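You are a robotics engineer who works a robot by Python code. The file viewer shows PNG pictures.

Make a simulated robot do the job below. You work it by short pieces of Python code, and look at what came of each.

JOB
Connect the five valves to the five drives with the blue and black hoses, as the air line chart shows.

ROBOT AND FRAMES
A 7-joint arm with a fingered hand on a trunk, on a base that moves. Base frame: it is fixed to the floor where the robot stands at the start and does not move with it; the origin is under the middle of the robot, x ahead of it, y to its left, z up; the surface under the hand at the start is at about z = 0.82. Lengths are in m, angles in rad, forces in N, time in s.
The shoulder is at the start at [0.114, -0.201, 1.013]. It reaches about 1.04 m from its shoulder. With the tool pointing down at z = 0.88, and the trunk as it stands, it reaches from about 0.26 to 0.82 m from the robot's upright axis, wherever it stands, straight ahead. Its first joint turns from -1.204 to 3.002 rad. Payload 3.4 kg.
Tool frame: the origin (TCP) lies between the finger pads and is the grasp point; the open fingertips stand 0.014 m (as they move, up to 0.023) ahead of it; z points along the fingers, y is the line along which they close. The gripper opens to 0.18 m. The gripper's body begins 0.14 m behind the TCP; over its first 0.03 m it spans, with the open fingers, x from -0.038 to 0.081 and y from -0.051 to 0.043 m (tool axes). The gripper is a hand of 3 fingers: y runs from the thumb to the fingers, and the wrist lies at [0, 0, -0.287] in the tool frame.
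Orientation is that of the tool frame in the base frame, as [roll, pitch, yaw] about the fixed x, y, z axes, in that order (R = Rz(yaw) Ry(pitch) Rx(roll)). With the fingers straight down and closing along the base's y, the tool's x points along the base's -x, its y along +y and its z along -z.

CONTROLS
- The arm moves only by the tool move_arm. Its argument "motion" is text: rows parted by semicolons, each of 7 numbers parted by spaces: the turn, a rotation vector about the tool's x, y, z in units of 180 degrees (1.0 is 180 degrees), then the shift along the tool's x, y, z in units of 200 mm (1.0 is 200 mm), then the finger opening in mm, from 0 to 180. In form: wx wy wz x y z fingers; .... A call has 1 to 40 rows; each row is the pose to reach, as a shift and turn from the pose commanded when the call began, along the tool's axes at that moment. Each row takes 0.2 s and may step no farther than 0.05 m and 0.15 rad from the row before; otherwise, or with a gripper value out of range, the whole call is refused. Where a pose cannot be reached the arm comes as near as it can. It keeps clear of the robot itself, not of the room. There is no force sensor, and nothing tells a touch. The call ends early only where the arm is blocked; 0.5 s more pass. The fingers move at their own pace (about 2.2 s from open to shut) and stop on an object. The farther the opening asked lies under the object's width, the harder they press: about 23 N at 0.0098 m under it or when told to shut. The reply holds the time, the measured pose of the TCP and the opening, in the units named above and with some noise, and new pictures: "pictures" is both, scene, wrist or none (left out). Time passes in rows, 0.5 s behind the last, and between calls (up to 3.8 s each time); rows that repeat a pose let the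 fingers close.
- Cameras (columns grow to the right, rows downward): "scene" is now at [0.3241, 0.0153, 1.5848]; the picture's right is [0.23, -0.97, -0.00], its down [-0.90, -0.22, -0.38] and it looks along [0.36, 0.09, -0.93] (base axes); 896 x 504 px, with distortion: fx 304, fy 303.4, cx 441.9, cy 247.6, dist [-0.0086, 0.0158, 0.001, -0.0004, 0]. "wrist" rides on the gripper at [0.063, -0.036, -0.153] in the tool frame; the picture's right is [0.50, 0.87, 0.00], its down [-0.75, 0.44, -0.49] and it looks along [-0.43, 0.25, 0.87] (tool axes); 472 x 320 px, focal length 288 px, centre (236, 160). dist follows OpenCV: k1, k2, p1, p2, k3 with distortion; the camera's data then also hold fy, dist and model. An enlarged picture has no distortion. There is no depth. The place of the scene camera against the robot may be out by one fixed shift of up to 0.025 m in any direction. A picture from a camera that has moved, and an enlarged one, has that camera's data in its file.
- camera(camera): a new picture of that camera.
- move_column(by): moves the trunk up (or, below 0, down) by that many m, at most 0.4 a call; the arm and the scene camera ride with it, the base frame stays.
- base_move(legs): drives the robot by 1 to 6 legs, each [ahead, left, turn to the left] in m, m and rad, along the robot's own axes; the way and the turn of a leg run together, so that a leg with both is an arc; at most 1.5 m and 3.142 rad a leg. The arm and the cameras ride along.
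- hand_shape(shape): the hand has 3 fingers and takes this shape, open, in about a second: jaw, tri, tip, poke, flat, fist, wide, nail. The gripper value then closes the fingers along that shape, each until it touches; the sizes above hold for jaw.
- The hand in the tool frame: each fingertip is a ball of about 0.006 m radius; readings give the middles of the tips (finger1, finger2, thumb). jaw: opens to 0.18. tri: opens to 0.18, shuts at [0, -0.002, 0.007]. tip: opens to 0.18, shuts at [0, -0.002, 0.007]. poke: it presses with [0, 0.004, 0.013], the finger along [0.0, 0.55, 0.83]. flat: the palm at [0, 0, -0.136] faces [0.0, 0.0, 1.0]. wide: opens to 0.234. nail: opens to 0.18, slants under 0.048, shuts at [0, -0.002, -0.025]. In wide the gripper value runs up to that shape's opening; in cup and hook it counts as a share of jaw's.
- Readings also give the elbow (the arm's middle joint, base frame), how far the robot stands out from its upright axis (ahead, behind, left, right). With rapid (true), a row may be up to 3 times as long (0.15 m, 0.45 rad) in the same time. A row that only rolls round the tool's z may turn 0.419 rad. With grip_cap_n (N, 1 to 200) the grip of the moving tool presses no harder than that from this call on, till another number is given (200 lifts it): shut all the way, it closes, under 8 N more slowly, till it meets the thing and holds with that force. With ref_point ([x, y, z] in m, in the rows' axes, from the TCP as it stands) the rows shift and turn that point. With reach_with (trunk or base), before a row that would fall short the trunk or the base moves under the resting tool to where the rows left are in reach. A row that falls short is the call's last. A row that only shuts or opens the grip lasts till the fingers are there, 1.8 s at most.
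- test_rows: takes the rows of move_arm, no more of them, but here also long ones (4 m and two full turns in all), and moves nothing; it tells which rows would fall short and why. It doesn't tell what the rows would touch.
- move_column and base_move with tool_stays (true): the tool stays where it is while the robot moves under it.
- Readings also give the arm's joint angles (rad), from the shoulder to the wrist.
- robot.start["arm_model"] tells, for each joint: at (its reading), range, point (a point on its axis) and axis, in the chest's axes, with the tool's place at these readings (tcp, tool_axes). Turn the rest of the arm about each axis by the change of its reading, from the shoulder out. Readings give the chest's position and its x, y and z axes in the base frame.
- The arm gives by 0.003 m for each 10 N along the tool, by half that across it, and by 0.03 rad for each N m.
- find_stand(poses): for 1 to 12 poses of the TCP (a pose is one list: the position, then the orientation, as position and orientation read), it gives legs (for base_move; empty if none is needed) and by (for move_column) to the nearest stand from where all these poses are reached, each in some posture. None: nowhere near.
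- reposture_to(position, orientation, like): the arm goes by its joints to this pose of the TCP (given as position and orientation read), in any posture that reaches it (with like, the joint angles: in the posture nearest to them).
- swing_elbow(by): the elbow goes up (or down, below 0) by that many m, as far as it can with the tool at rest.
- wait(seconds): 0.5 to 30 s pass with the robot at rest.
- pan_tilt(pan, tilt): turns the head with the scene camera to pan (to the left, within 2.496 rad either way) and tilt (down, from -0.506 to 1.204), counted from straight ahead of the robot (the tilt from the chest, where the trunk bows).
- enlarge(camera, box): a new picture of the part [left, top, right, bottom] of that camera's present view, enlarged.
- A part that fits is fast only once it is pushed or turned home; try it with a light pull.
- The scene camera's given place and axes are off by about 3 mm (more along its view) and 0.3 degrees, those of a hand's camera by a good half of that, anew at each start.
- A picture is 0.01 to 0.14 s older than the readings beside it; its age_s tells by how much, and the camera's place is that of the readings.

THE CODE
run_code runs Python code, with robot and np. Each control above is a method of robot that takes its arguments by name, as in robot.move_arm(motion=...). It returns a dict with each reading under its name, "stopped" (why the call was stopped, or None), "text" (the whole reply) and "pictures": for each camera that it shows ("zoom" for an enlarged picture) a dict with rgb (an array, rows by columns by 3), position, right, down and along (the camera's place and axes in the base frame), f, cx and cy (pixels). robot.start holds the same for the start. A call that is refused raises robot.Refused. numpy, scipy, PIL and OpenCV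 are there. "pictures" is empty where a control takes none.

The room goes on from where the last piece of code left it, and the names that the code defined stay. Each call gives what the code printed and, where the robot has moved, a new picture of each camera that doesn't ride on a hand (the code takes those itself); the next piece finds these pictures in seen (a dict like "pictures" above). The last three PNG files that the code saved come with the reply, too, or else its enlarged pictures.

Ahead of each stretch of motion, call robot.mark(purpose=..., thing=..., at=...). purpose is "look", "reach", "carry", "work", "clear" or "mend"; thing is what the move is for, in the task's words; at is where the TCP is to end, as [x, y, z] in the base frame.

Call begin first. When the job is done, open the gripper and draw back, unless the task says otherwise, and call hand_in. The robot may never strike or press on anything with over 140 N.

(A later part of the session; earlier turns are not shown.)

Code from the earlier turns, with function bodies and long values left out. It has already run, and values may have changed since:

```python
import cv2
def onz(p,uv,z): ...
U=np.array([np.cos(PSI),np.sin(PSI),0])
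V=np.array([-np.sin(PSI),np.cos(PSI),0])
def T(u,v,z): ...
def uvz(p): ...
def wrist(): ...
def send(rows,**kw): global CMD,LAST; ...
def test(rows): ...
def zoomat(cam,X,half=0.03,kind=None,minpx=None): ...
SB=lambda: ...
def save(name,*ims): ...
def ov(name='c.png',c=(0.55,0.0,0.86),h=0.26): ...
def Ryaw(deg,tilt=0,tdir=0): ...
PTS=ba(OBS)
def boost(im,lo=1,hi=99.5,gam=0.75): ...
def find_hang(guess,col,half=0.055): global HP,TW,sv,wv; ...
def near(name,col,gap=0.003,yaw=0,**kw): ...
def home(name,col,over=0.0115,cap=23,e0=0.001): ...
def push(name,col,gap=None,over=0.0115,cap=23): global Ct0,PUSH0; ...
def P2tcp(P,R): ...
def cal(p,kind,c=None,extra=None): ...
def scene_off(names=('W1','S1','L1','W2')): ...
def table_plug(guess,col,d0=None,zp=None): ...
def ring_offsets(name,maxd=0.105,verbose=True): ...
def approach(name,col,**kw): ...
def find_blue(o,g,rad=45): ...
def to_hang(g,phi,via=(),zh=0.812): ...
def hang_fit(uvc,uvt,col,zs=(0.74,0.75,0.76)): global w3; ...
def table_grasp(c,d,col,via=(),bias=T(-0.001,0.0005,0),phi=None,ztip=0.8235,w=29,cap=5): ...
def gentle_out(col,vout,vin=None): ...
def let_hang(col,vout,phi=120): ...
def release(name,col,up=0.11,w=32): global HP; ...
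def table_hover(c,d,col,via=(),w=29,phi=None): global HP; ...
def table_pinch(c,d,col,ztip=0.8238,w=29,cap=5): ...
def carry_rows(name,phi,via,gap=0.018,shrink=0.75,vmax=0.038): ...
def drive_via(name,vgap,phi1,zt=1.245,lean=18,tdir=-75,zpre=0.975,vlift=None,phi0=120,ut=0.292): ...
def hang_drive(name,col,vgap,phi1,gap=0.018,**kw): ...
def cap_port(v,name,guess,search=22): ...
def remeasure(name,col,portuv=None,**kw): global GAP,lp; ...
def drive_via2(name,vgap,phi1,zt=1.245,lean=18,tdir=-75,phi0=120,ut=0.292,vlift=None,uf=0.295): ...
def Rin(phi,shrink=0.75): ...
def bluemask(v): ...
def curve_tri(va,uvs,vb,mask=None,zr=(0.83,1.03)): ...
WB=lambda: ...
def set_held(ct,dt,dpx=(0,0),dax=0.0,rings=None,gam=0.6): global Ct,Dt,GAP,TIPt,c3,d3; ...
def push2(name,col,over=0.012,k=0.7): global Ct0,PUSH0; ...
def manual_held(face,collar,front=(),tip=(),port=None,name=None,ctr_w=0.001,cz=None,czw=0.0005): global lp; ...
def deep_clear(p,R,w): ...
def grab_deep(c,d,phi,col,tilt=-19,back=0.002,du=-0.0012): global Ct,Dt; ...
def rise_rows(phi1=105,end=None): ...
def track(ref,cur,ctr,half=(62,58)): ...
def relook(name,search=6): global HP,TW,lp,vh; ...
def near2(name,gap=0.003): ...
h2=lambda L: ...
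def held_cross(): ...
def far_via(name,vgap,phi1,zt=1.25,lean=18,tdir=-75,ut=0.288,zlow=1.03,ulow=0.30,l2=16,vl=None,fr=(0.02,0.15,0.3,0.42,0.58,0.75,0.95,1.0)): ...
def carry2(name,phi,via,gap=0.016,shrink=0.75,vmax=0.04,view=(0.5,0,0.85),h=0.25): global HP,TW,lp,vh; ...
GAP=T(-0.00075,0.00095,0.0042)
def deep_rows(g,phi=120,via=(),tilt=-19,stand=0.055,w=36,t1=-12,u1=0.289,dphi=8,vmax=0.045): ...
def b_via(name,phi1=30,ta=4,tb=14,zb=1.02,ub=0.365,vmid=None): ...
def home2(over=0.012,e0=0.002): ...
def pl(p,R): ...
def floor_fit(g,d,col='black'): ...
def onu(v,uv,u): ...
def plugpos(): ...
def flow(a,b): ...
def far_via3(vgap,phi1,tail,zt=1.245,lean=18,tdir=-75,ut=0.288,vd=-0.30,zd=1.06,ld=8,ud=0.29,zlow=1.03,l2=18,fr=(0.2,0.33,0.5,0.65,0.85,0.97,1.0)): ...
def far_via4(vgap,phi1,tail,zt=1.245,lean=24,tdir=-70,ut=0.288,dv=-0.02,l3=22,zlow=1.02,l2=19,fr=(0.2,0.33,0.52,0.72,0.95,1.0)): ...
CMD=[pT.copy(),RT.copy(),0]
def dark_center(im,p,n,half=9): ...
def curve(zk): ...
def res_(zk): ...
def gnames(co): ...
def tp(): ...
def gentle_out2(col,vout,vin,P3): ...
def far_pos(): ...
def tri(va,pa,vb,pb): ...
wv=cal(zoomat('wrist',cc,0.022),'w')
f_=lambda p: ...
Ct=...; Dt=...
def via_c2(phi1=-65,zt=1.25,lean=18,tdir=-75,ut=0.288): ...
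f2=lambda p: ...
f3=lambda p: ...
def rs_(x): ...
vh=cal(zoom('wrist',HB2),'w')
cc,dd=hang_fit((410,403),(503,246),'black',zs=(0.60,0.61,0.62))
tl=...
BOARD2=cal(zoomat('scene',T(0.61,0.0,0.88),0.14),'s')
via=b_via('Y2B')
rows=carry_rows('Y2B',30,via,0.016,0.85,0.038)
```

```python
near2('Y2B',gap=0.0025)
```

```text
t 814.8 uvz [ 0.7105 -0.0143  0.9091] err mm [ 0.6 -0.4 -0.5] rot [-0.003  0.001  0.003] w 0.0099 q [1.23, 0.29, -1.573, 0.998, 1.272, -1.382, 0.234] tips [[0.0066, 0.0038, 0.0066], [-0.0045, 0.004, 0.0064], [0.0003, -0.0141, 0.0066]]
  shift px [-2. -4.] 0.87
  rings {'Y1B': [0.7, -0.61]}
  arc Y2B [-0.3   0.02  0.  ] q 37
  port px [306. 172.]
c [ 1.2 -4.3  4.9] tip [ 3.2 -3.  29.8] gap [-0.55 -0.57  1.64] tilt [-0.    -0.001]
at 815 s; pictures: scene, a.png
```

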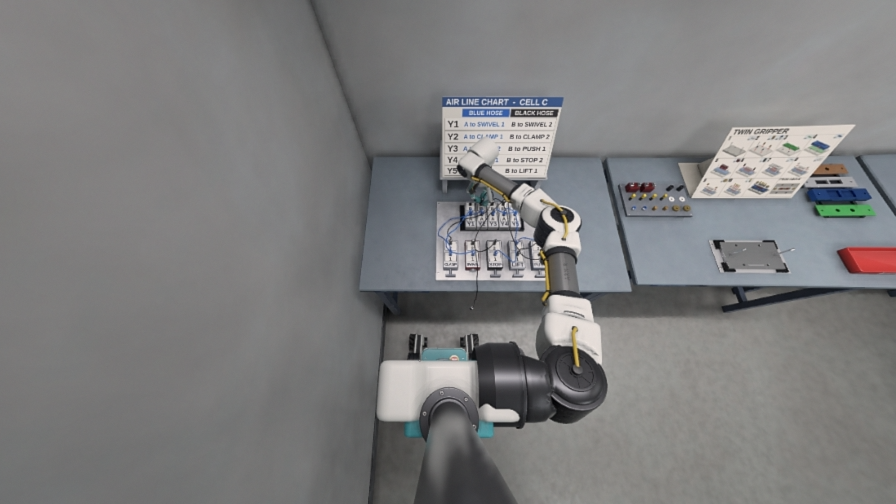

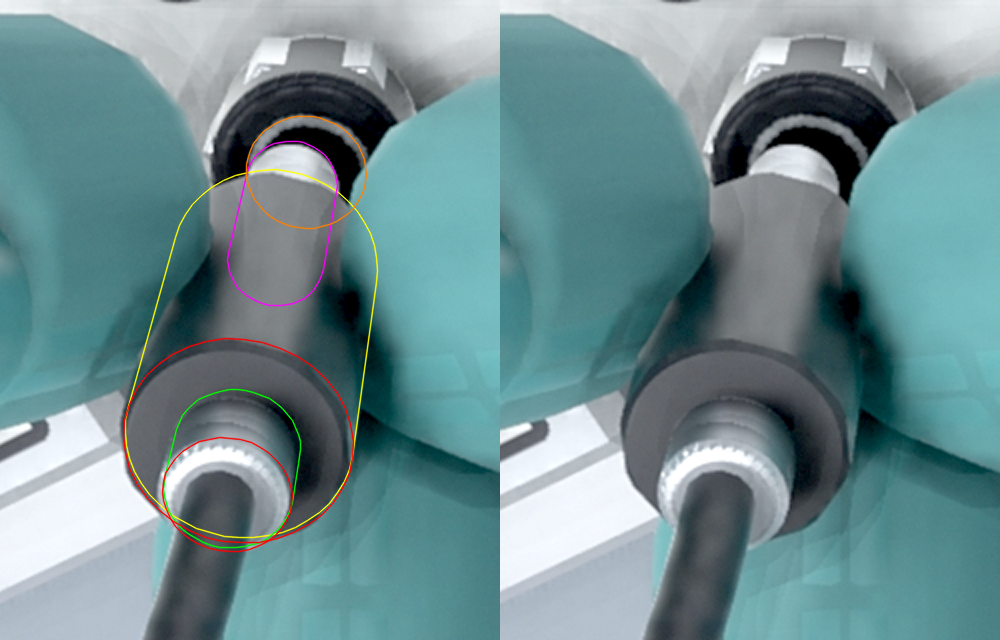

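```python
ok=push2('Y2B','black',k=0.85)
```

```text
t 816.0 uvz [ 0.7096 -0.0133  0.9013] err mm [-0.8 -0.1  1.3] rot [-0.003  0.001  0.003] w 0.0102 q [1.22, 0.272, -1.573, 0.969, 1.267, -1.368, 0.222] tips [[0.0066, 0.0038, 0.0066], [-0.0055, 0.0037, 0.006], [0.0003, -0.0141, 0.0066]]
  blocked by mm 1.3
t 817.3 uvz [ 0.7117 -0.0131  0.8906] err mm [1.2 0.4 7.6] rot [-0.005 -0.003  0.004] w 0.0115 q [1.204, 0.244, -1.573, 0.906, 1.262, -1.347, 0.194] tips [[0.004, 0.0045, 0.0057], [-0.0034, 0.0029, 0.0064], [0.0003, -0.0141, 0.0066]]
  push mm 7.9 hand travel past entry 17.1
at 817 s; pictures: scene, b.png, a.png
```

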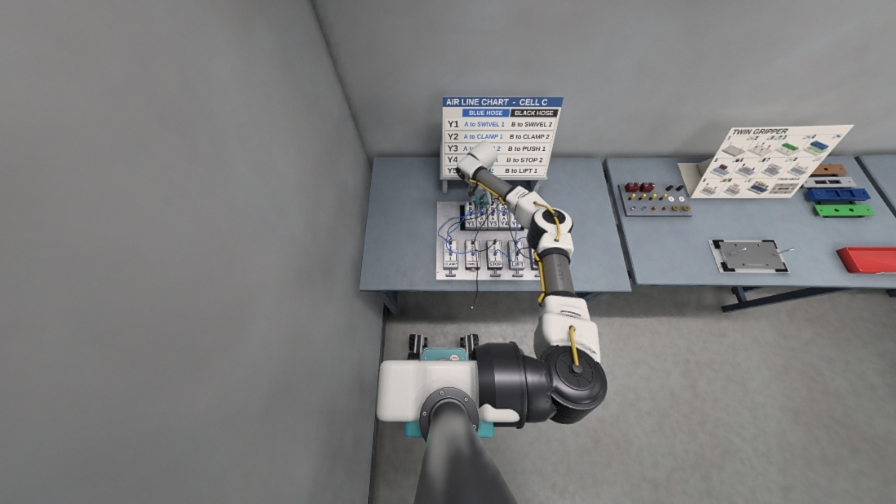

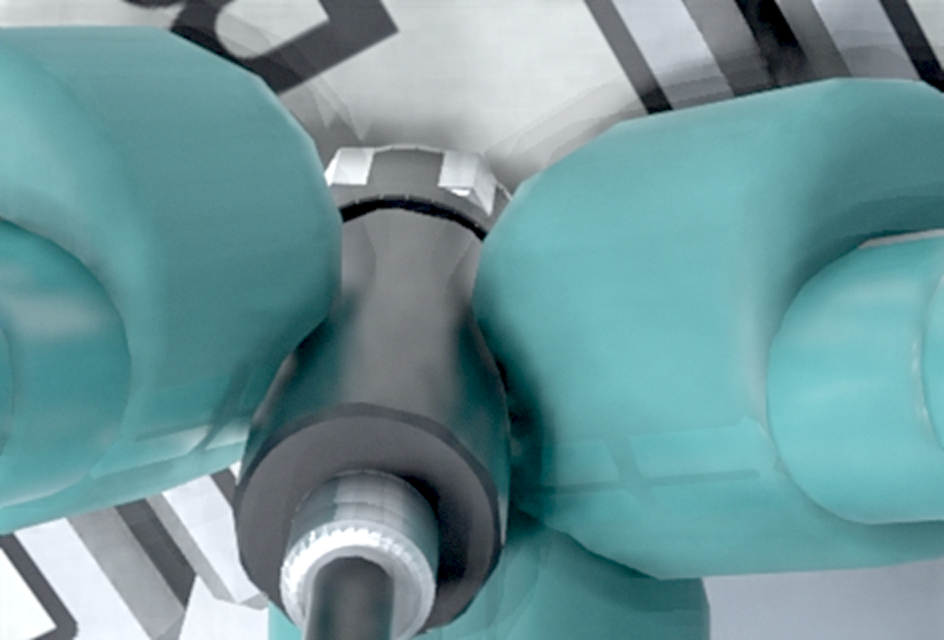

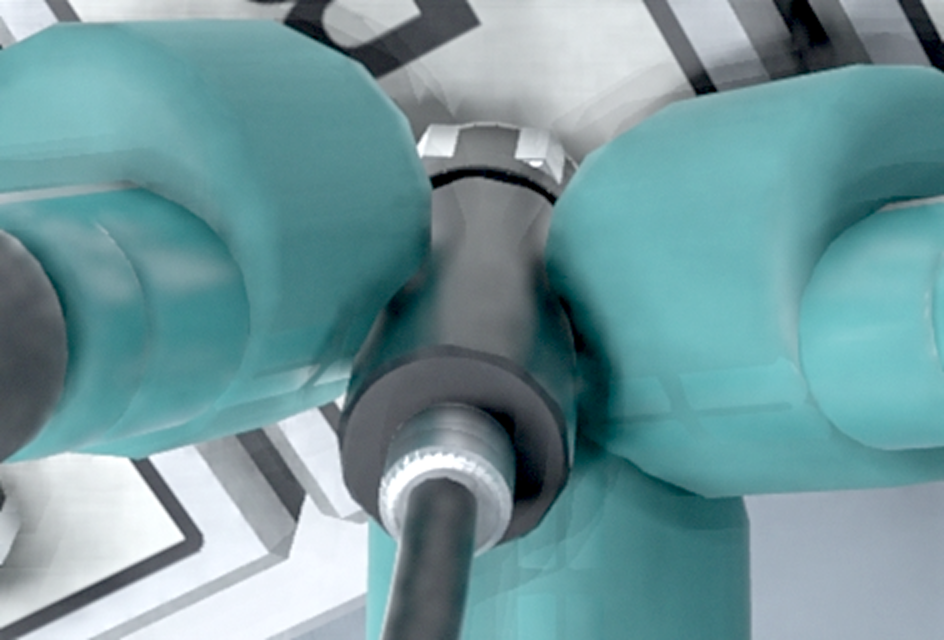

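```python
release('Y2B','black',up=0.14)
sv_=ov('c.png',(0.52,0.02,0.82),0.26)
zs=cal(zoomat('scene',T(0.32,0.01,0.66),0.03,minpx=25),'s');save('b.png',boost(zs['rgb']))
```

```text
t 819.4 uvz [ 0.7088 -0.0136  1.023 ] err mm [-1.6 -0.5  0. ] rot [-0.001 -0.     0.004] w 0.0315 q [1.377, 0.379, -1.525, 1.204, 1.344, -1.555, 0.311] tips [[0.0197, 0.0117, 0.0067], [-0.02, 0.0125, 0.008], [0.0001, -0.0232, 0.0082]]
at 819 s; pictures: scene, a.png, c.png, b.png
```

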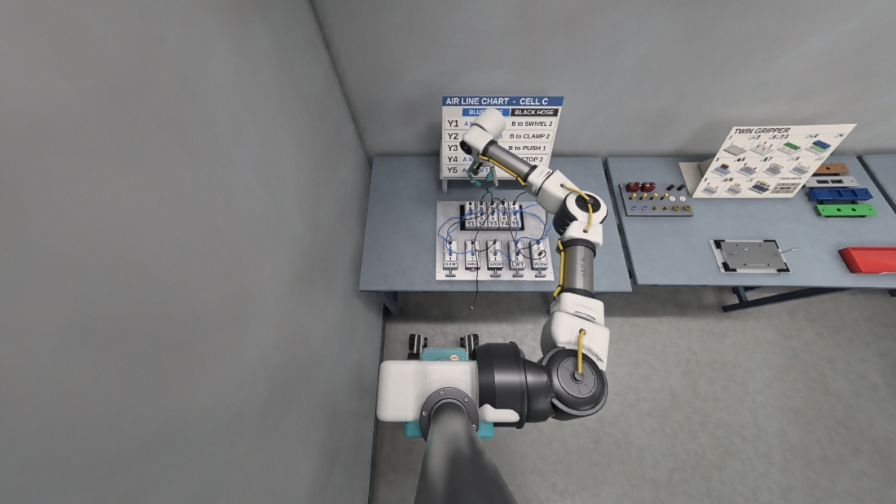

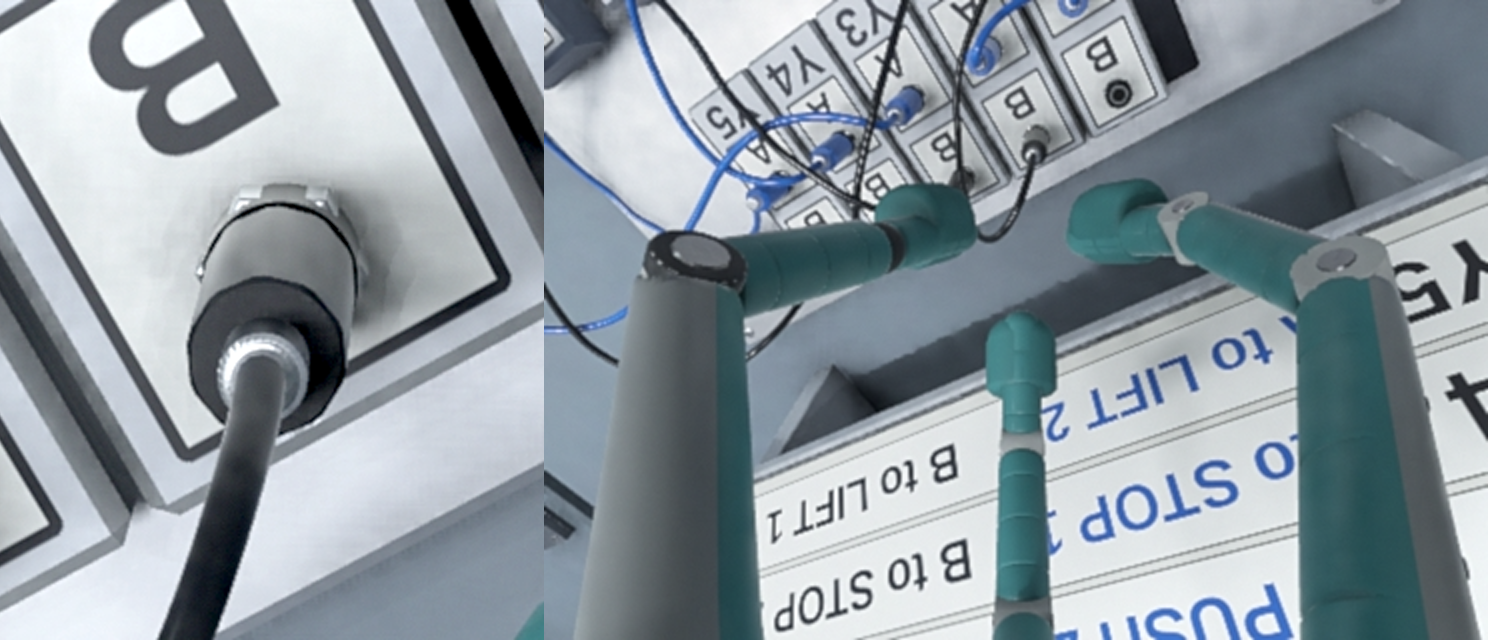

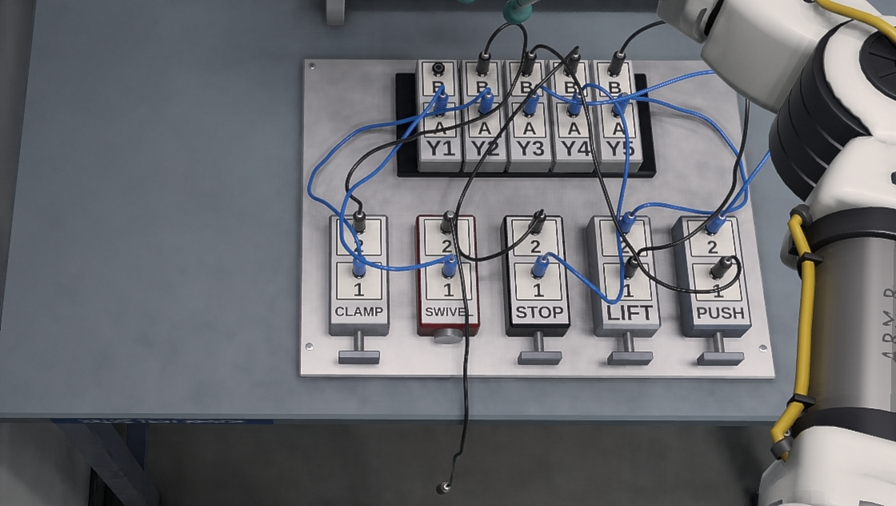

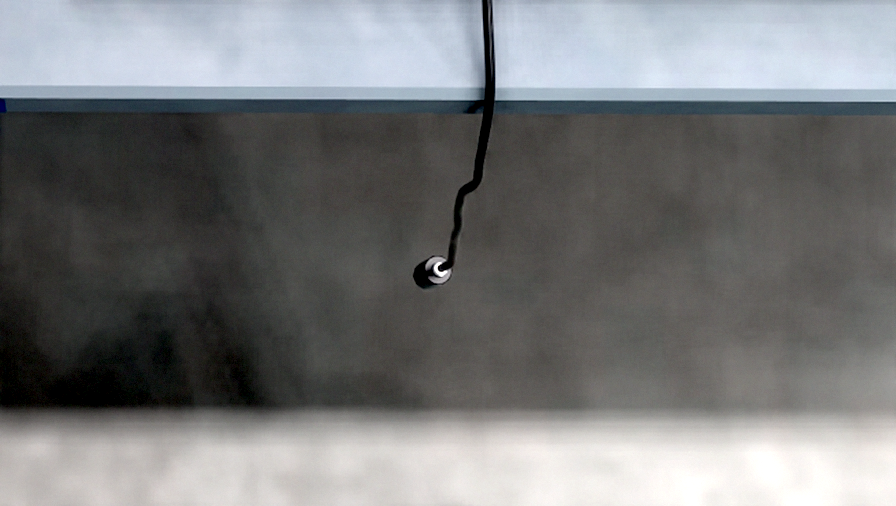

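```python
for z_ in (0.62,0.63,0.64): print(uvz(onz(zs,(440,269),z_)))
SC_W2=zs
gq=T(0.321,0.011,0.610)
via=[(T(0.60,-0.005,1.05),Ryaw(45,8),34),(T(0.44,0.005,1.04),Ryaw(66,11),36),(T(0.345,0.01,0.98),Ryaw(80,9),36),(T(0.303,0.011,0.90),Ryaw(92,1),36)]
rows=deep_rows(gq,via=via,t1=-10,u1=0.287,dphi=15);print(len(rows),[round(deep_clear(x[0],x[1],x[2])*1e3) for x in rows])
pe,Re,_=rows[-1]
t_=test(rows+[(pe+0.03*Re[:,2],Re,30),(pe+0.062*Re[:,2],Re,25)])
if 'every row' in t_:
    robot.mark(purpose='reach',thing='free end of the SWIVEL 2 black hose',at=[float(x) for x in gq])
    send(rows);find_hang(gq,'black',half=0.04)
```

```text
[0.3189 0.0098 0.62  ]
[0.317  0.0108 0.63  ]
[0.315  0.0117 0.64  ]
19 [196, 209, 213, 212, 210, 207, 201, 186, 161, 131, 96, 61, 33, 21, 23, 28, 35, 40, 37]
21 rows: every row is in reach
fingertips at the last pose, as now bent (base frame): [[0.296, 0.048, 0.596], [0.326, 0.071, 0.606], [0.331, 0.031, 0.606]]
t 824.2 uvz [0.2985 0.0102 0.6697] err mm [-0.2 -0.8  1.1] rot [ 0.001 -0.002 -0.003] w 0.0331 q [0.654, 0.661, -2.142, 1.81, -0.052, -1.094, -0.051] tips [[0.0212, 0.0117, 0.008], [-0.0208, 0.0121, 0.0085], [0.0004, -0.024, 0.0082]]
at 824 s; pictures: scene, a.png
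```

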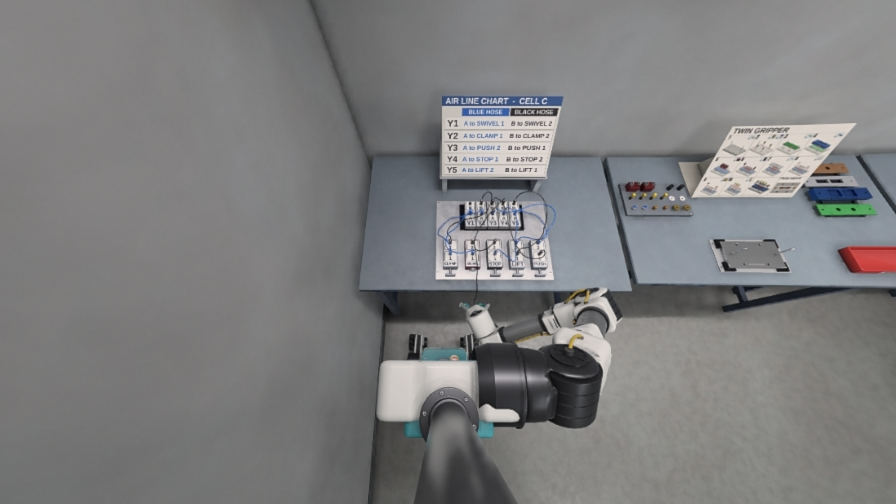

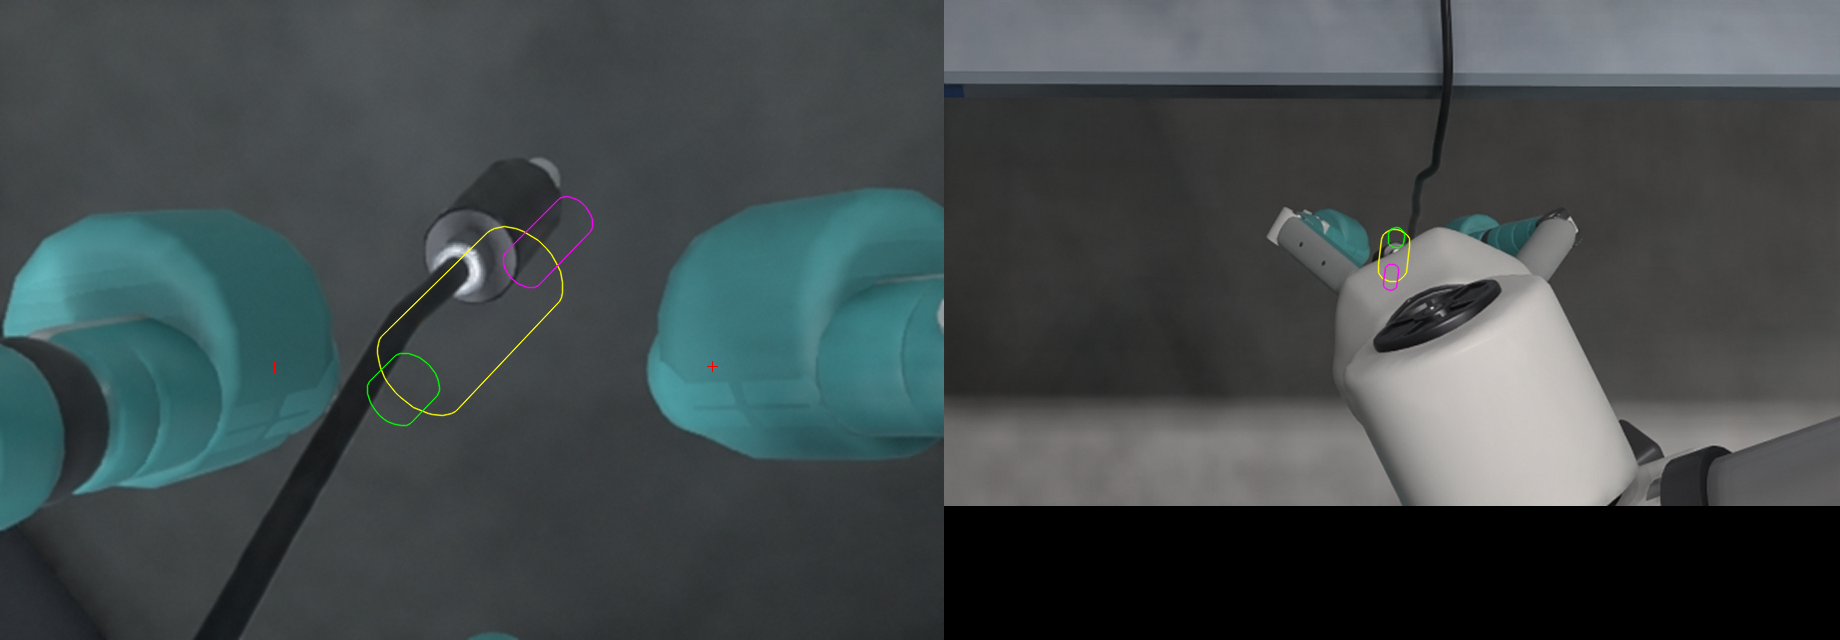

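```python
Xc=tri(wv,np.array((457,269))/2,SC_W2,(440,269));print(uvz(Xc))
cc,dd=hang_fit((457,269),(540,178),'black',zs=(Xc[2]-0.023,Xc[2]-0.017,Xc[2]-0.011))
```

```text
miss mm 1.5
[0.3238 0.0071 0.6012]
124 [0.3276 0.0106 0.579 ] [ 0.0531  0.1073 -0.9928]
117 [0.3273 0.0104 0.5795] [ 0.054   0.1068 -0.9928]
116 [0.3269 0.0102 0.5804] [ 0.0568  0.1058 -0.9928]
201 [0.3258 0.0098 0.5822] [ 0.0465  0.0999 -0.9939]
199 [0.3257 0.0097 0.5825] [ 0.0477  0.0997 -0.9939]
200 [0.3256 0.0097 0.5826] [ 0.0488  0.0996 -0.9938]
241 [0.3238 0.0086 0.586 ] [ 0.0787  0.1172 -0.99  ]
at 824 s; pictures: a.png
```

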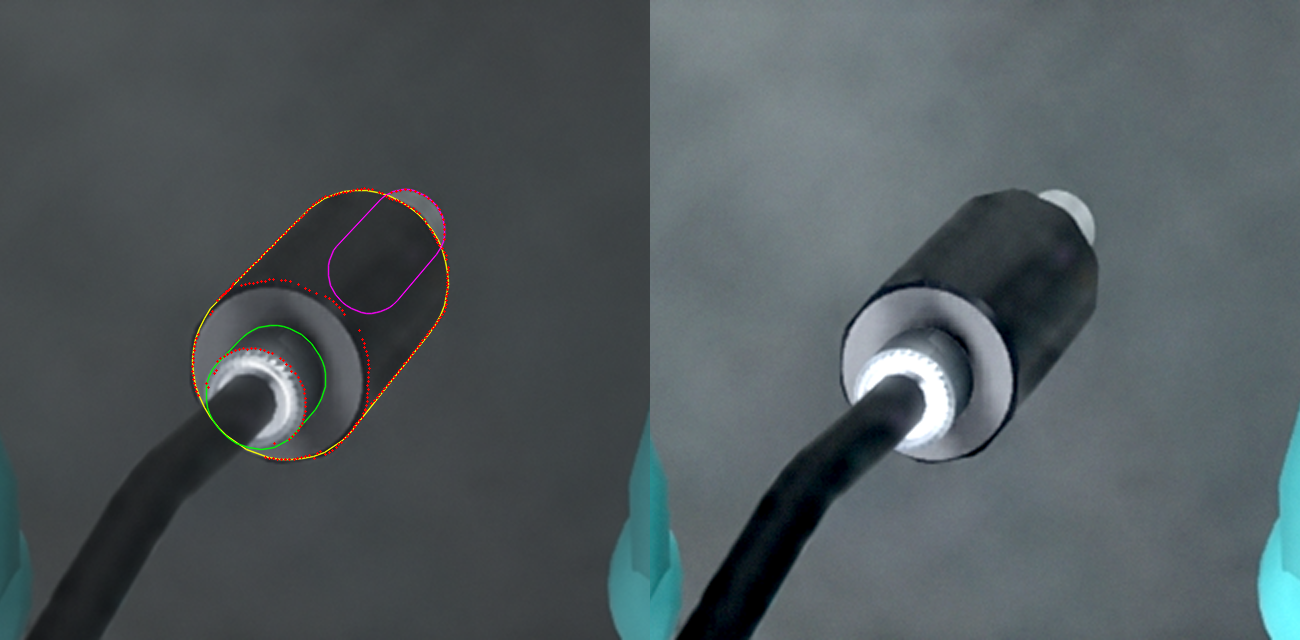

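```python
tl=-19
for t_ in (-19,-18,-17,-16,-15,-14):
    R_=Ryaw(120,t_);cl_=deep_clear(cc-0.0012*U-R_@np.array([0,0,.007]),R_,25);print(t_,round(cl_*1e3,1))
    if cl_>0.014: tl=t_
print(tl);r=grab_deep(cc,dd,120,'black',tilt=tl,back=0.001)
BOARD3=cal(zoomat('scene',T(0.61,0.0,0.88),0.14),'s');save('b.png',cv2.resize(boost(BOARD3['rgb'],gam=0.8),None,fx=1.5,fy=1.5,interpolation=cv2.INTER_CUBIC))
```

```text
-19 28.9
-18 25.7
-17 22.3
-16 19.0
-15 15.7
-14 12.4
-15
bias [-1.  -0.8  1.1]
clear [32, 23, 16, 14, 15, 16]
9 rows: every row is in reach
fingertips at the last pose, as now bent (base frame): [[0.297, 0.045, 0.579], [0.329, 0.07, 0.588], [0.334, 0.029, 0.588]]
t 827.1 uvz [0.3201 0.0088 0.5939] err mm [-1.4 -0.4  1.1] rot [ 0.    -0.002 -0.   ] w 0.0089 q [0.634, 0.548, -2.135, 1.515, 0.059, -0.871, -0.08] tips [[0.0079, 0.0048, 0.0065], [-0.0098, 0.0063, 0.0068], [0.0008, -0.0094, 0.0067]]
  front 21 stem 13 score 154 tip before stem [ 1.2  3.4 28.6]
  tool c [-1.1  0.7  4. ] d [0.0884 0.1093 0.9901] theta 8.1 tip [ 1.1  3.4 28.7] dist to fingers [ 9.5 10.4 10.4] axial [3.7 2.6 1.8]
at 827 s; pictures: scene, a.png, b.png
```

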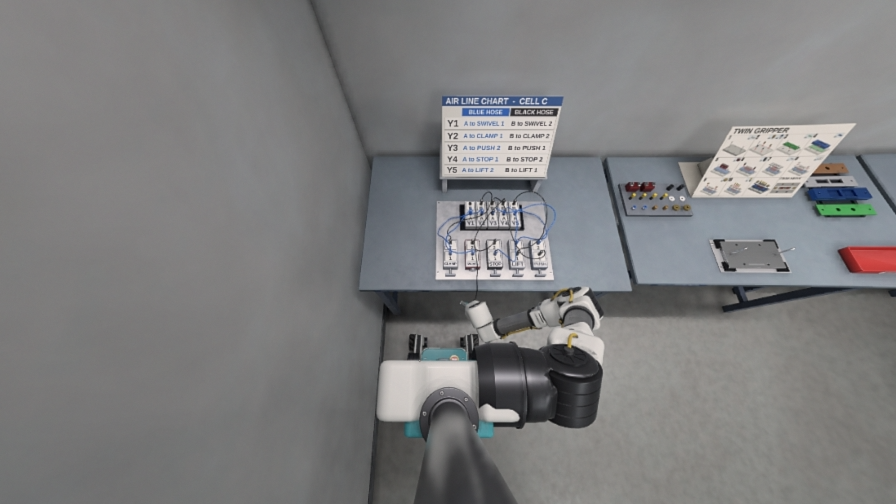

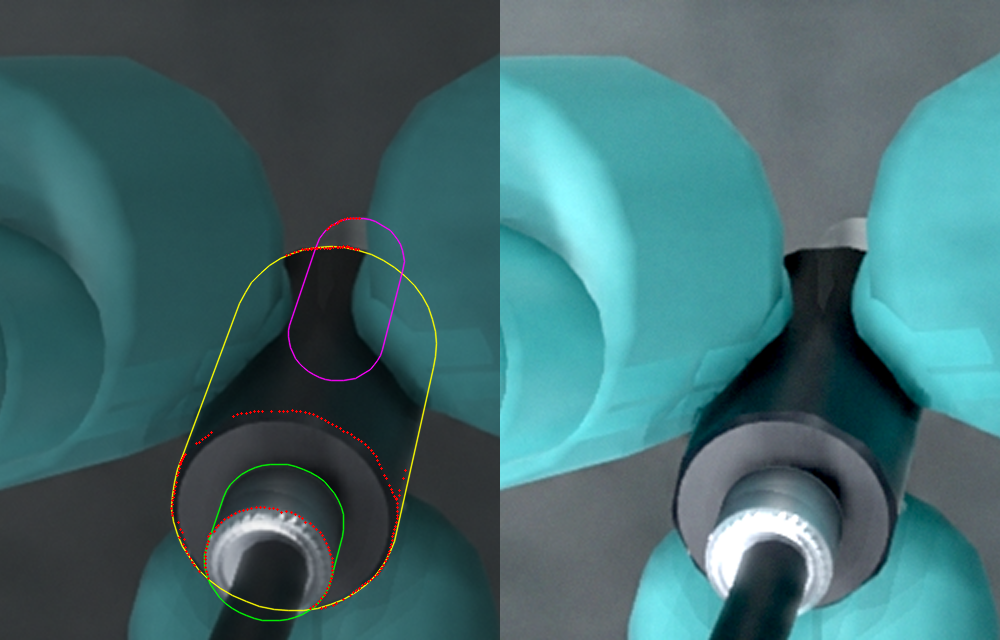

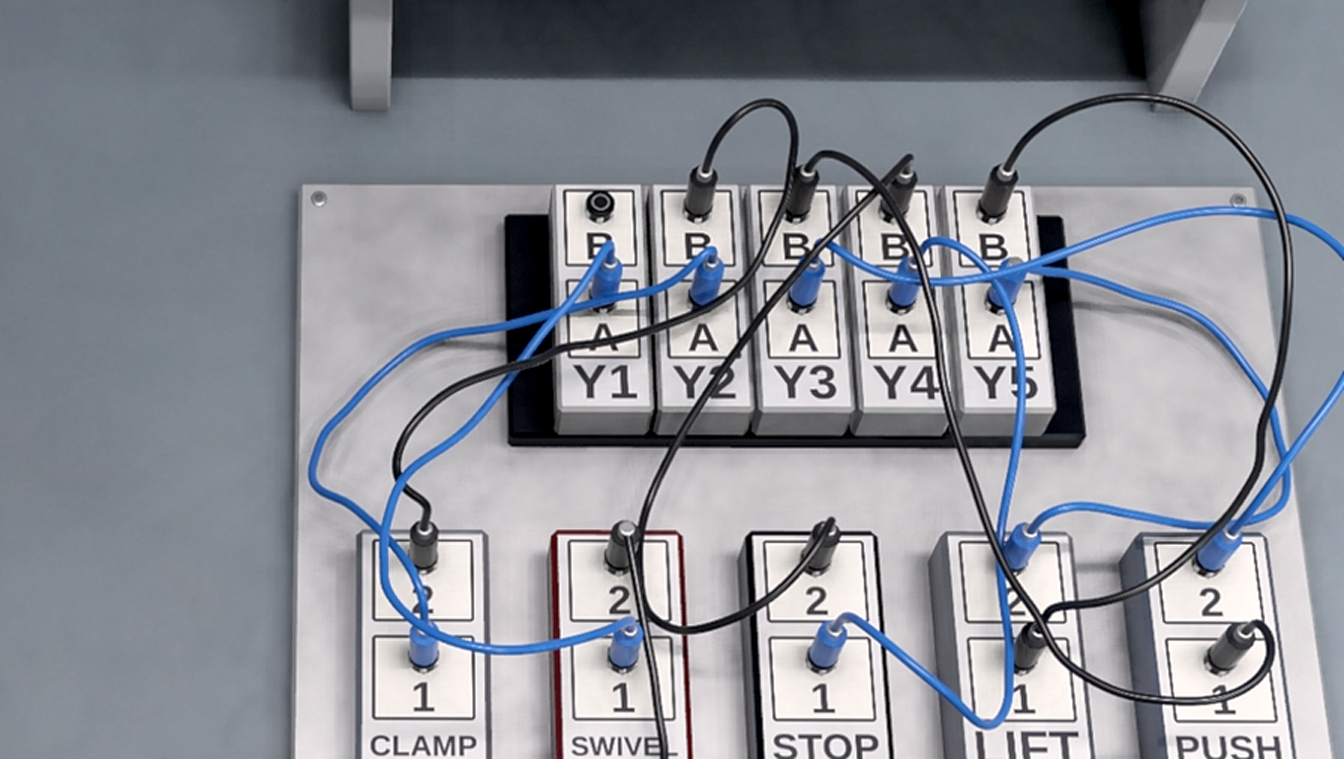

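```python
via=b_via('Y1B')
via.insert(1,(T(0.291,CMD[0]@V,0.72),Ryaw(119,-16)))
rows=carry_rows('Y1B',30,via,0.016,0.85,0.038);cl_=[round(deep_clear(x[0],x[1],14)*1e3) for x in rows[:14]];print(len(rows),cl_)
if min(cl_)>10:
    r=carry2('Y1B',30,via,gap=0.016,shrink=0.85,vmax=0.038,view=(0.6,0.03,0.88),h=0.16)
    save('c.png',cv2.resize(boost(wrist()['rgb'],gam=0.7),None,fx=2,fy=2,interpolation=cv2.INTER_CUBIC))
```

```text
27 [20, 31, 39, 35, 34, 32, 37, 52, 78, 107, 137, 166, 193, 219]
27 rows: every row is in reach
fingertips at the last pose, as now bent (base frame): [[0.699, 0.125, 0.916], [0.71, 0.112, 0.917], [0.692, 0.111, 0.918]]
t 833.8 uvz [0.7084 0.0302 0.9224] err mm [-0.4 -1.9 -1.1] rot [ 0.002 -0.001  0.001] w 0.0102 q [1.295, 0.176, -1.658, 0.908, 1.379, -1.405, 0.255] tips [[0.0071, 0.005, 0.0057], [-0.0105, 0.0062, 0.0059], [0.0002, -0.0097, 0.0061]]
  shift px [12. 14.] 0.49
  rings {'Y1B': [-0.96, -2.02]}
  port px [362. 123.]
c [-1.1  0.7  4. ] tip [ 1.1  3.4 28.7] gap [ 3.41 -0.25 16.41] tilt [0.009 0.02 ]
at 834 s; pictures: scene, a.png, b.png, c.png
```

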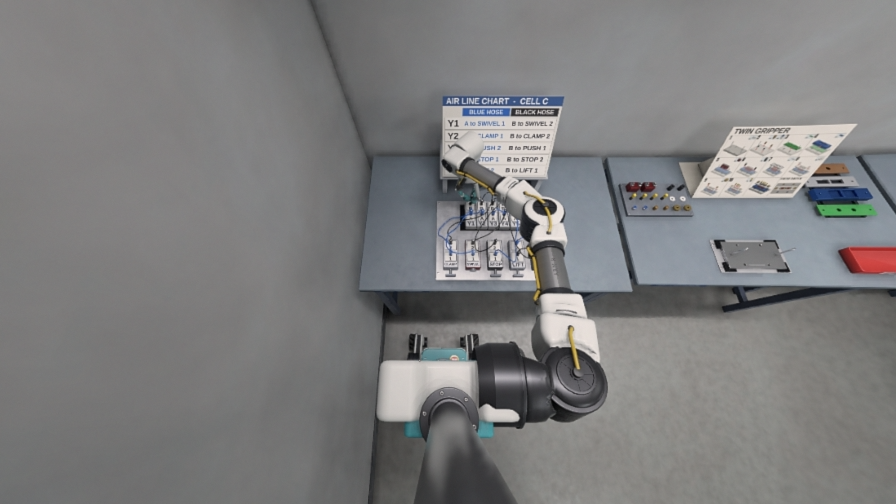

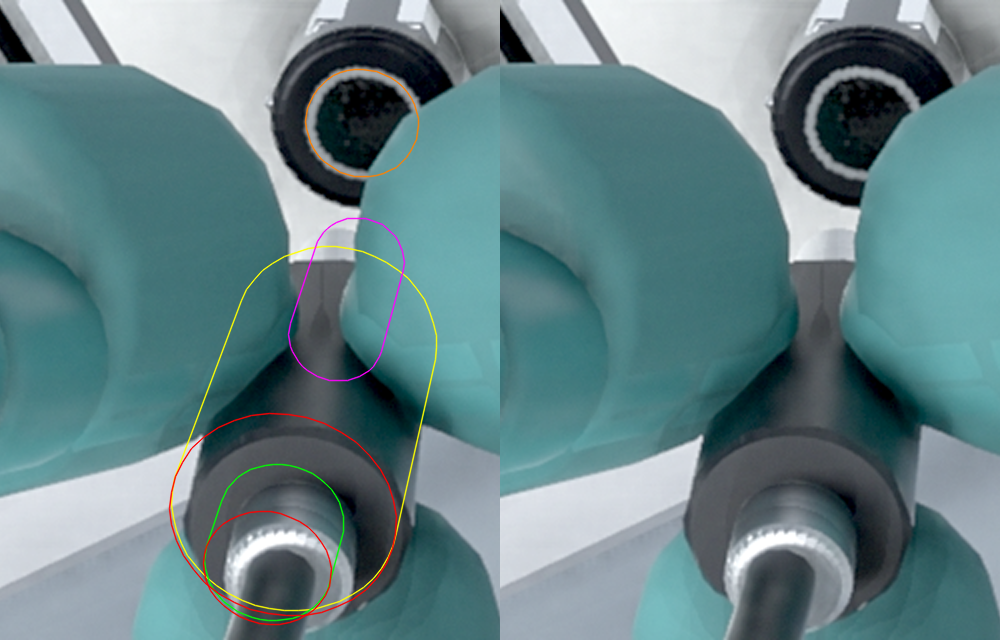

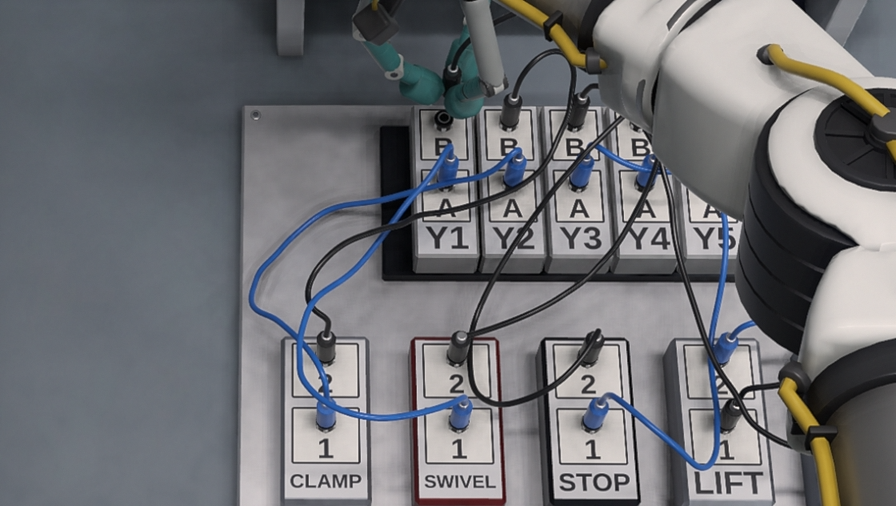

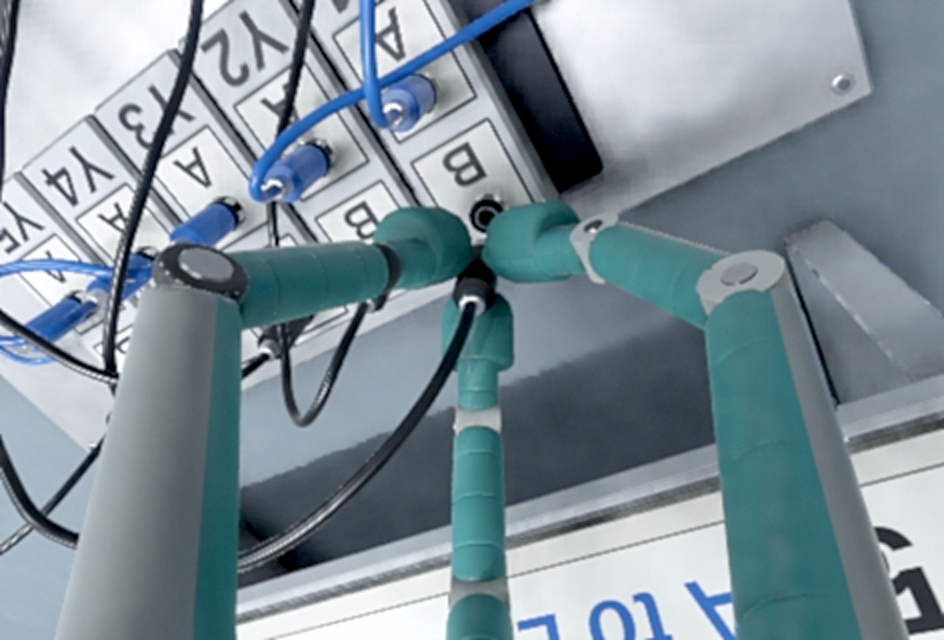

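```python
manual_held((298,528),(290,579),front=[(320,261),(295,263),(350,261)],tip=[(297,255),(310,236),(335,228),(352,229)],port=(362,123),name='Y1B',cz=0.004,czw=0.001)
import shutil;shutil.copy('a.png','b.png')
if abs(uvz(GAP)[2]-0.016)<0.003: near2('Y1B',gap=0.0028)
```

```text
res [ 0.1  0.3 -0.   0.7 -1.9 -0.8  0.1 -0.1  0.8  0.2  0.8  0.  -1.7  0.1  0.2  0.   0.3]
c [-1.7  1.3  4.2] tip [-0.3  2.7 29.1] gap [ 3.52 -1.92 16.17] tilt [-0.02  -0.033]
t 834.7 uvz [0.7053 0.0324 0.909 ] err mm [ 0.4 -0.5 -1.2] rot [0.002 0.002 0.003] w 0.0102 q [1.286, 0.211, -1.676, 0.962, 1.389, -1.353, 0.278] tips [[0.0071, 0.005, 0.0057], [-0.0105, 0.0062, 0.0059], [0.0002, -0.0097, 0.0061]]
  shift px [0. 0.] 0.84
  rings {}
  no ring seen
  arc Y1B [-0.16  1.04  0.  ] q 22
  port px [330. 253.]
c [-1.7  1.3  4.2] tip [-0.3  2.7 29.1] gap [0.38 0.69 2.22] tilt [-0.005  0.002]
at 835 s; pictures: scene, b.png, a.png
```

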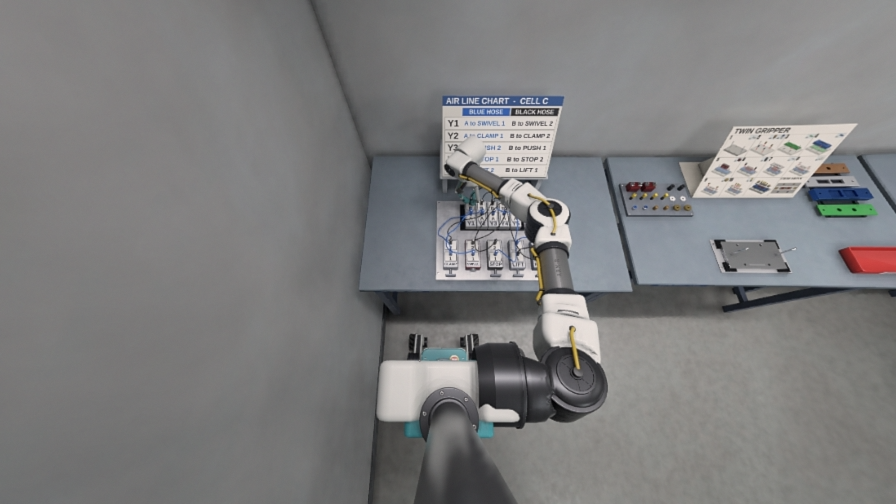

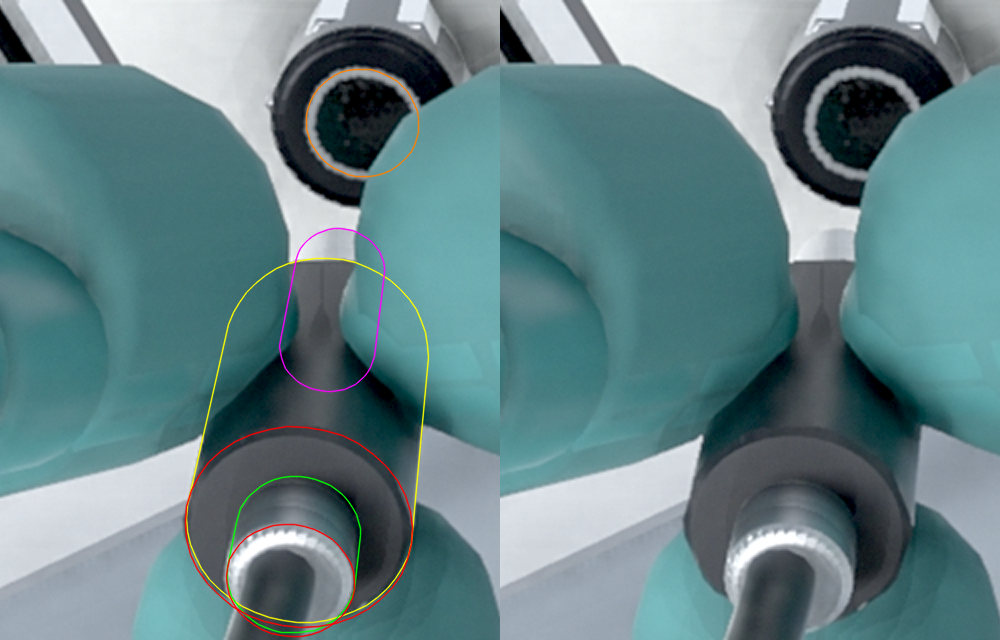

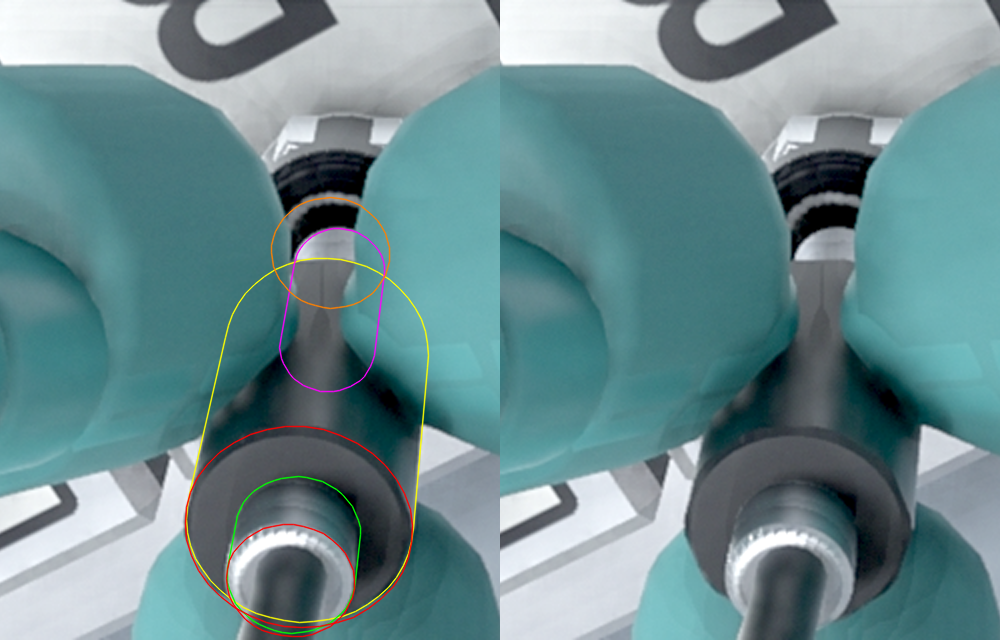

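```python
lp=onz(vh,f2((334,253)),PTS['Y1B'][2]);set_held(Ct,Dt)
ok=push2('Y1B','black',k=0.85)
```

```text
c [-1.7  1.3  4.2] tip [-0.3  2.7 29.1] gap [0.25 0.46 2.22] tilt [-0.005  0.002]
t 835.8 uvz [0.704  0.0325 0.9025] err mm [-0.6 -0.2  2.5] rot [0.004 0.003 0.   ] w 0.009 q [1.276, 0.199, -1.676, 0.937, 1.386, -1.342, 0.267] tips [[0.0075, 0.0048, 0.0073], [-0.0105, 0.0062, 0.0059], [0.0, -0.0088, 0.0063]]
  blocked by mm 2.5
t 837.1 uvz [0.7034 0.0323 0.8932] err mm [-1.2 -0.4 10.2] rot [ 0.002 -0.002  0.   ] w 0.0118 q [1.257, 0.178, -1.676, 0.89, 1.377, -1.325, 0.248] tips [[0.0063, 0.0036, 0.0061], [-0.0105, 0.0062, 0.0059], [0.0001, -0.0084, 0.0052]]
  push mm 9.4 hand travel past entry 15.6
at 837 s; pictures: scene, b.png, a.png
```

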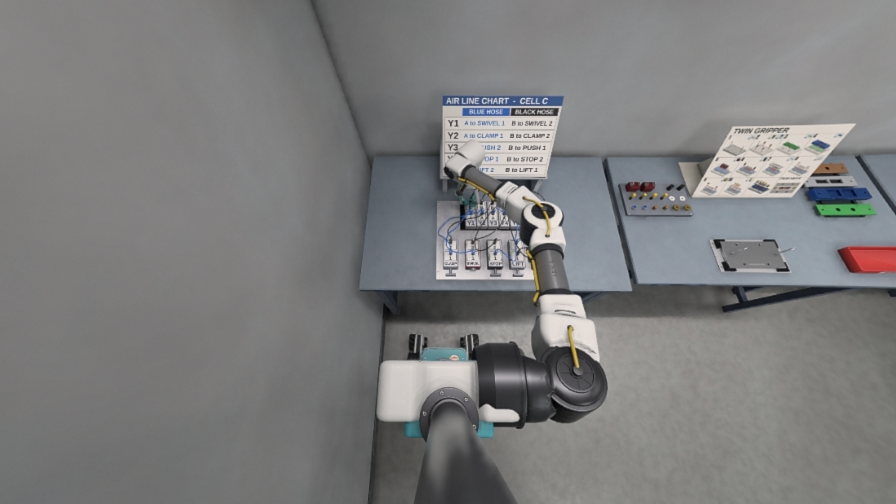

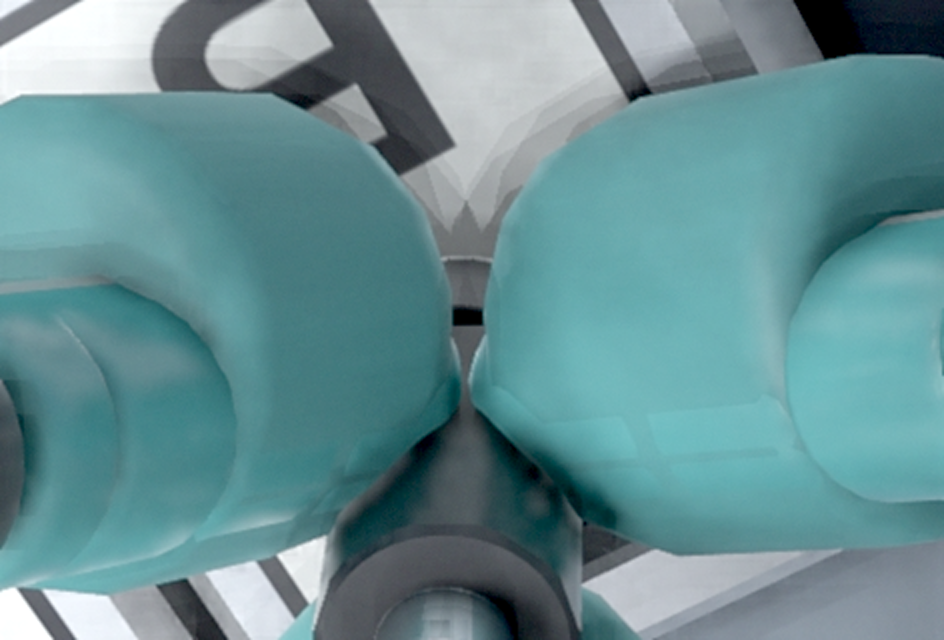

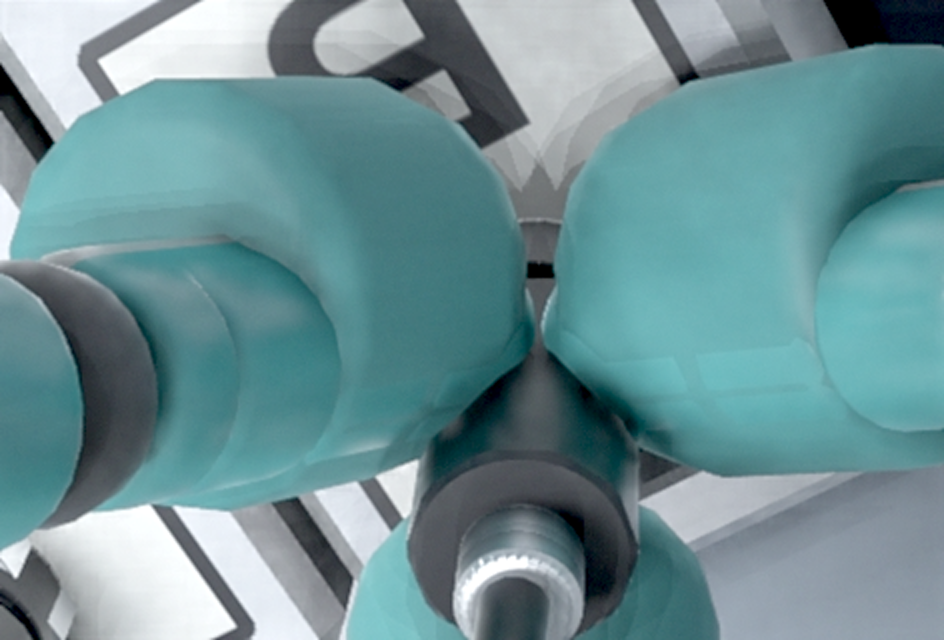

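```python
release('Y1B','black',up=0.15)
sv_=ov('c.png',(0.6,-0.03,0.88),0.2)
```

```text
t 839.3 uvz [0.704  0.032  1.0316] err mm [-0.6 -0.7 -1.4] rot [ 0.005  0.003 -0.002] w 0.0317 q [1.433, 0.305, -1.606, 1.169, 1.445, -1.524, 0.358] tips [[0.0184, 0.0109, 0.0078], [-0.0188, 0.0112, 0.007], [0.0, -0.0212, 0.0071]]
at 839 s; pictures: scene, a.png, c.png
```

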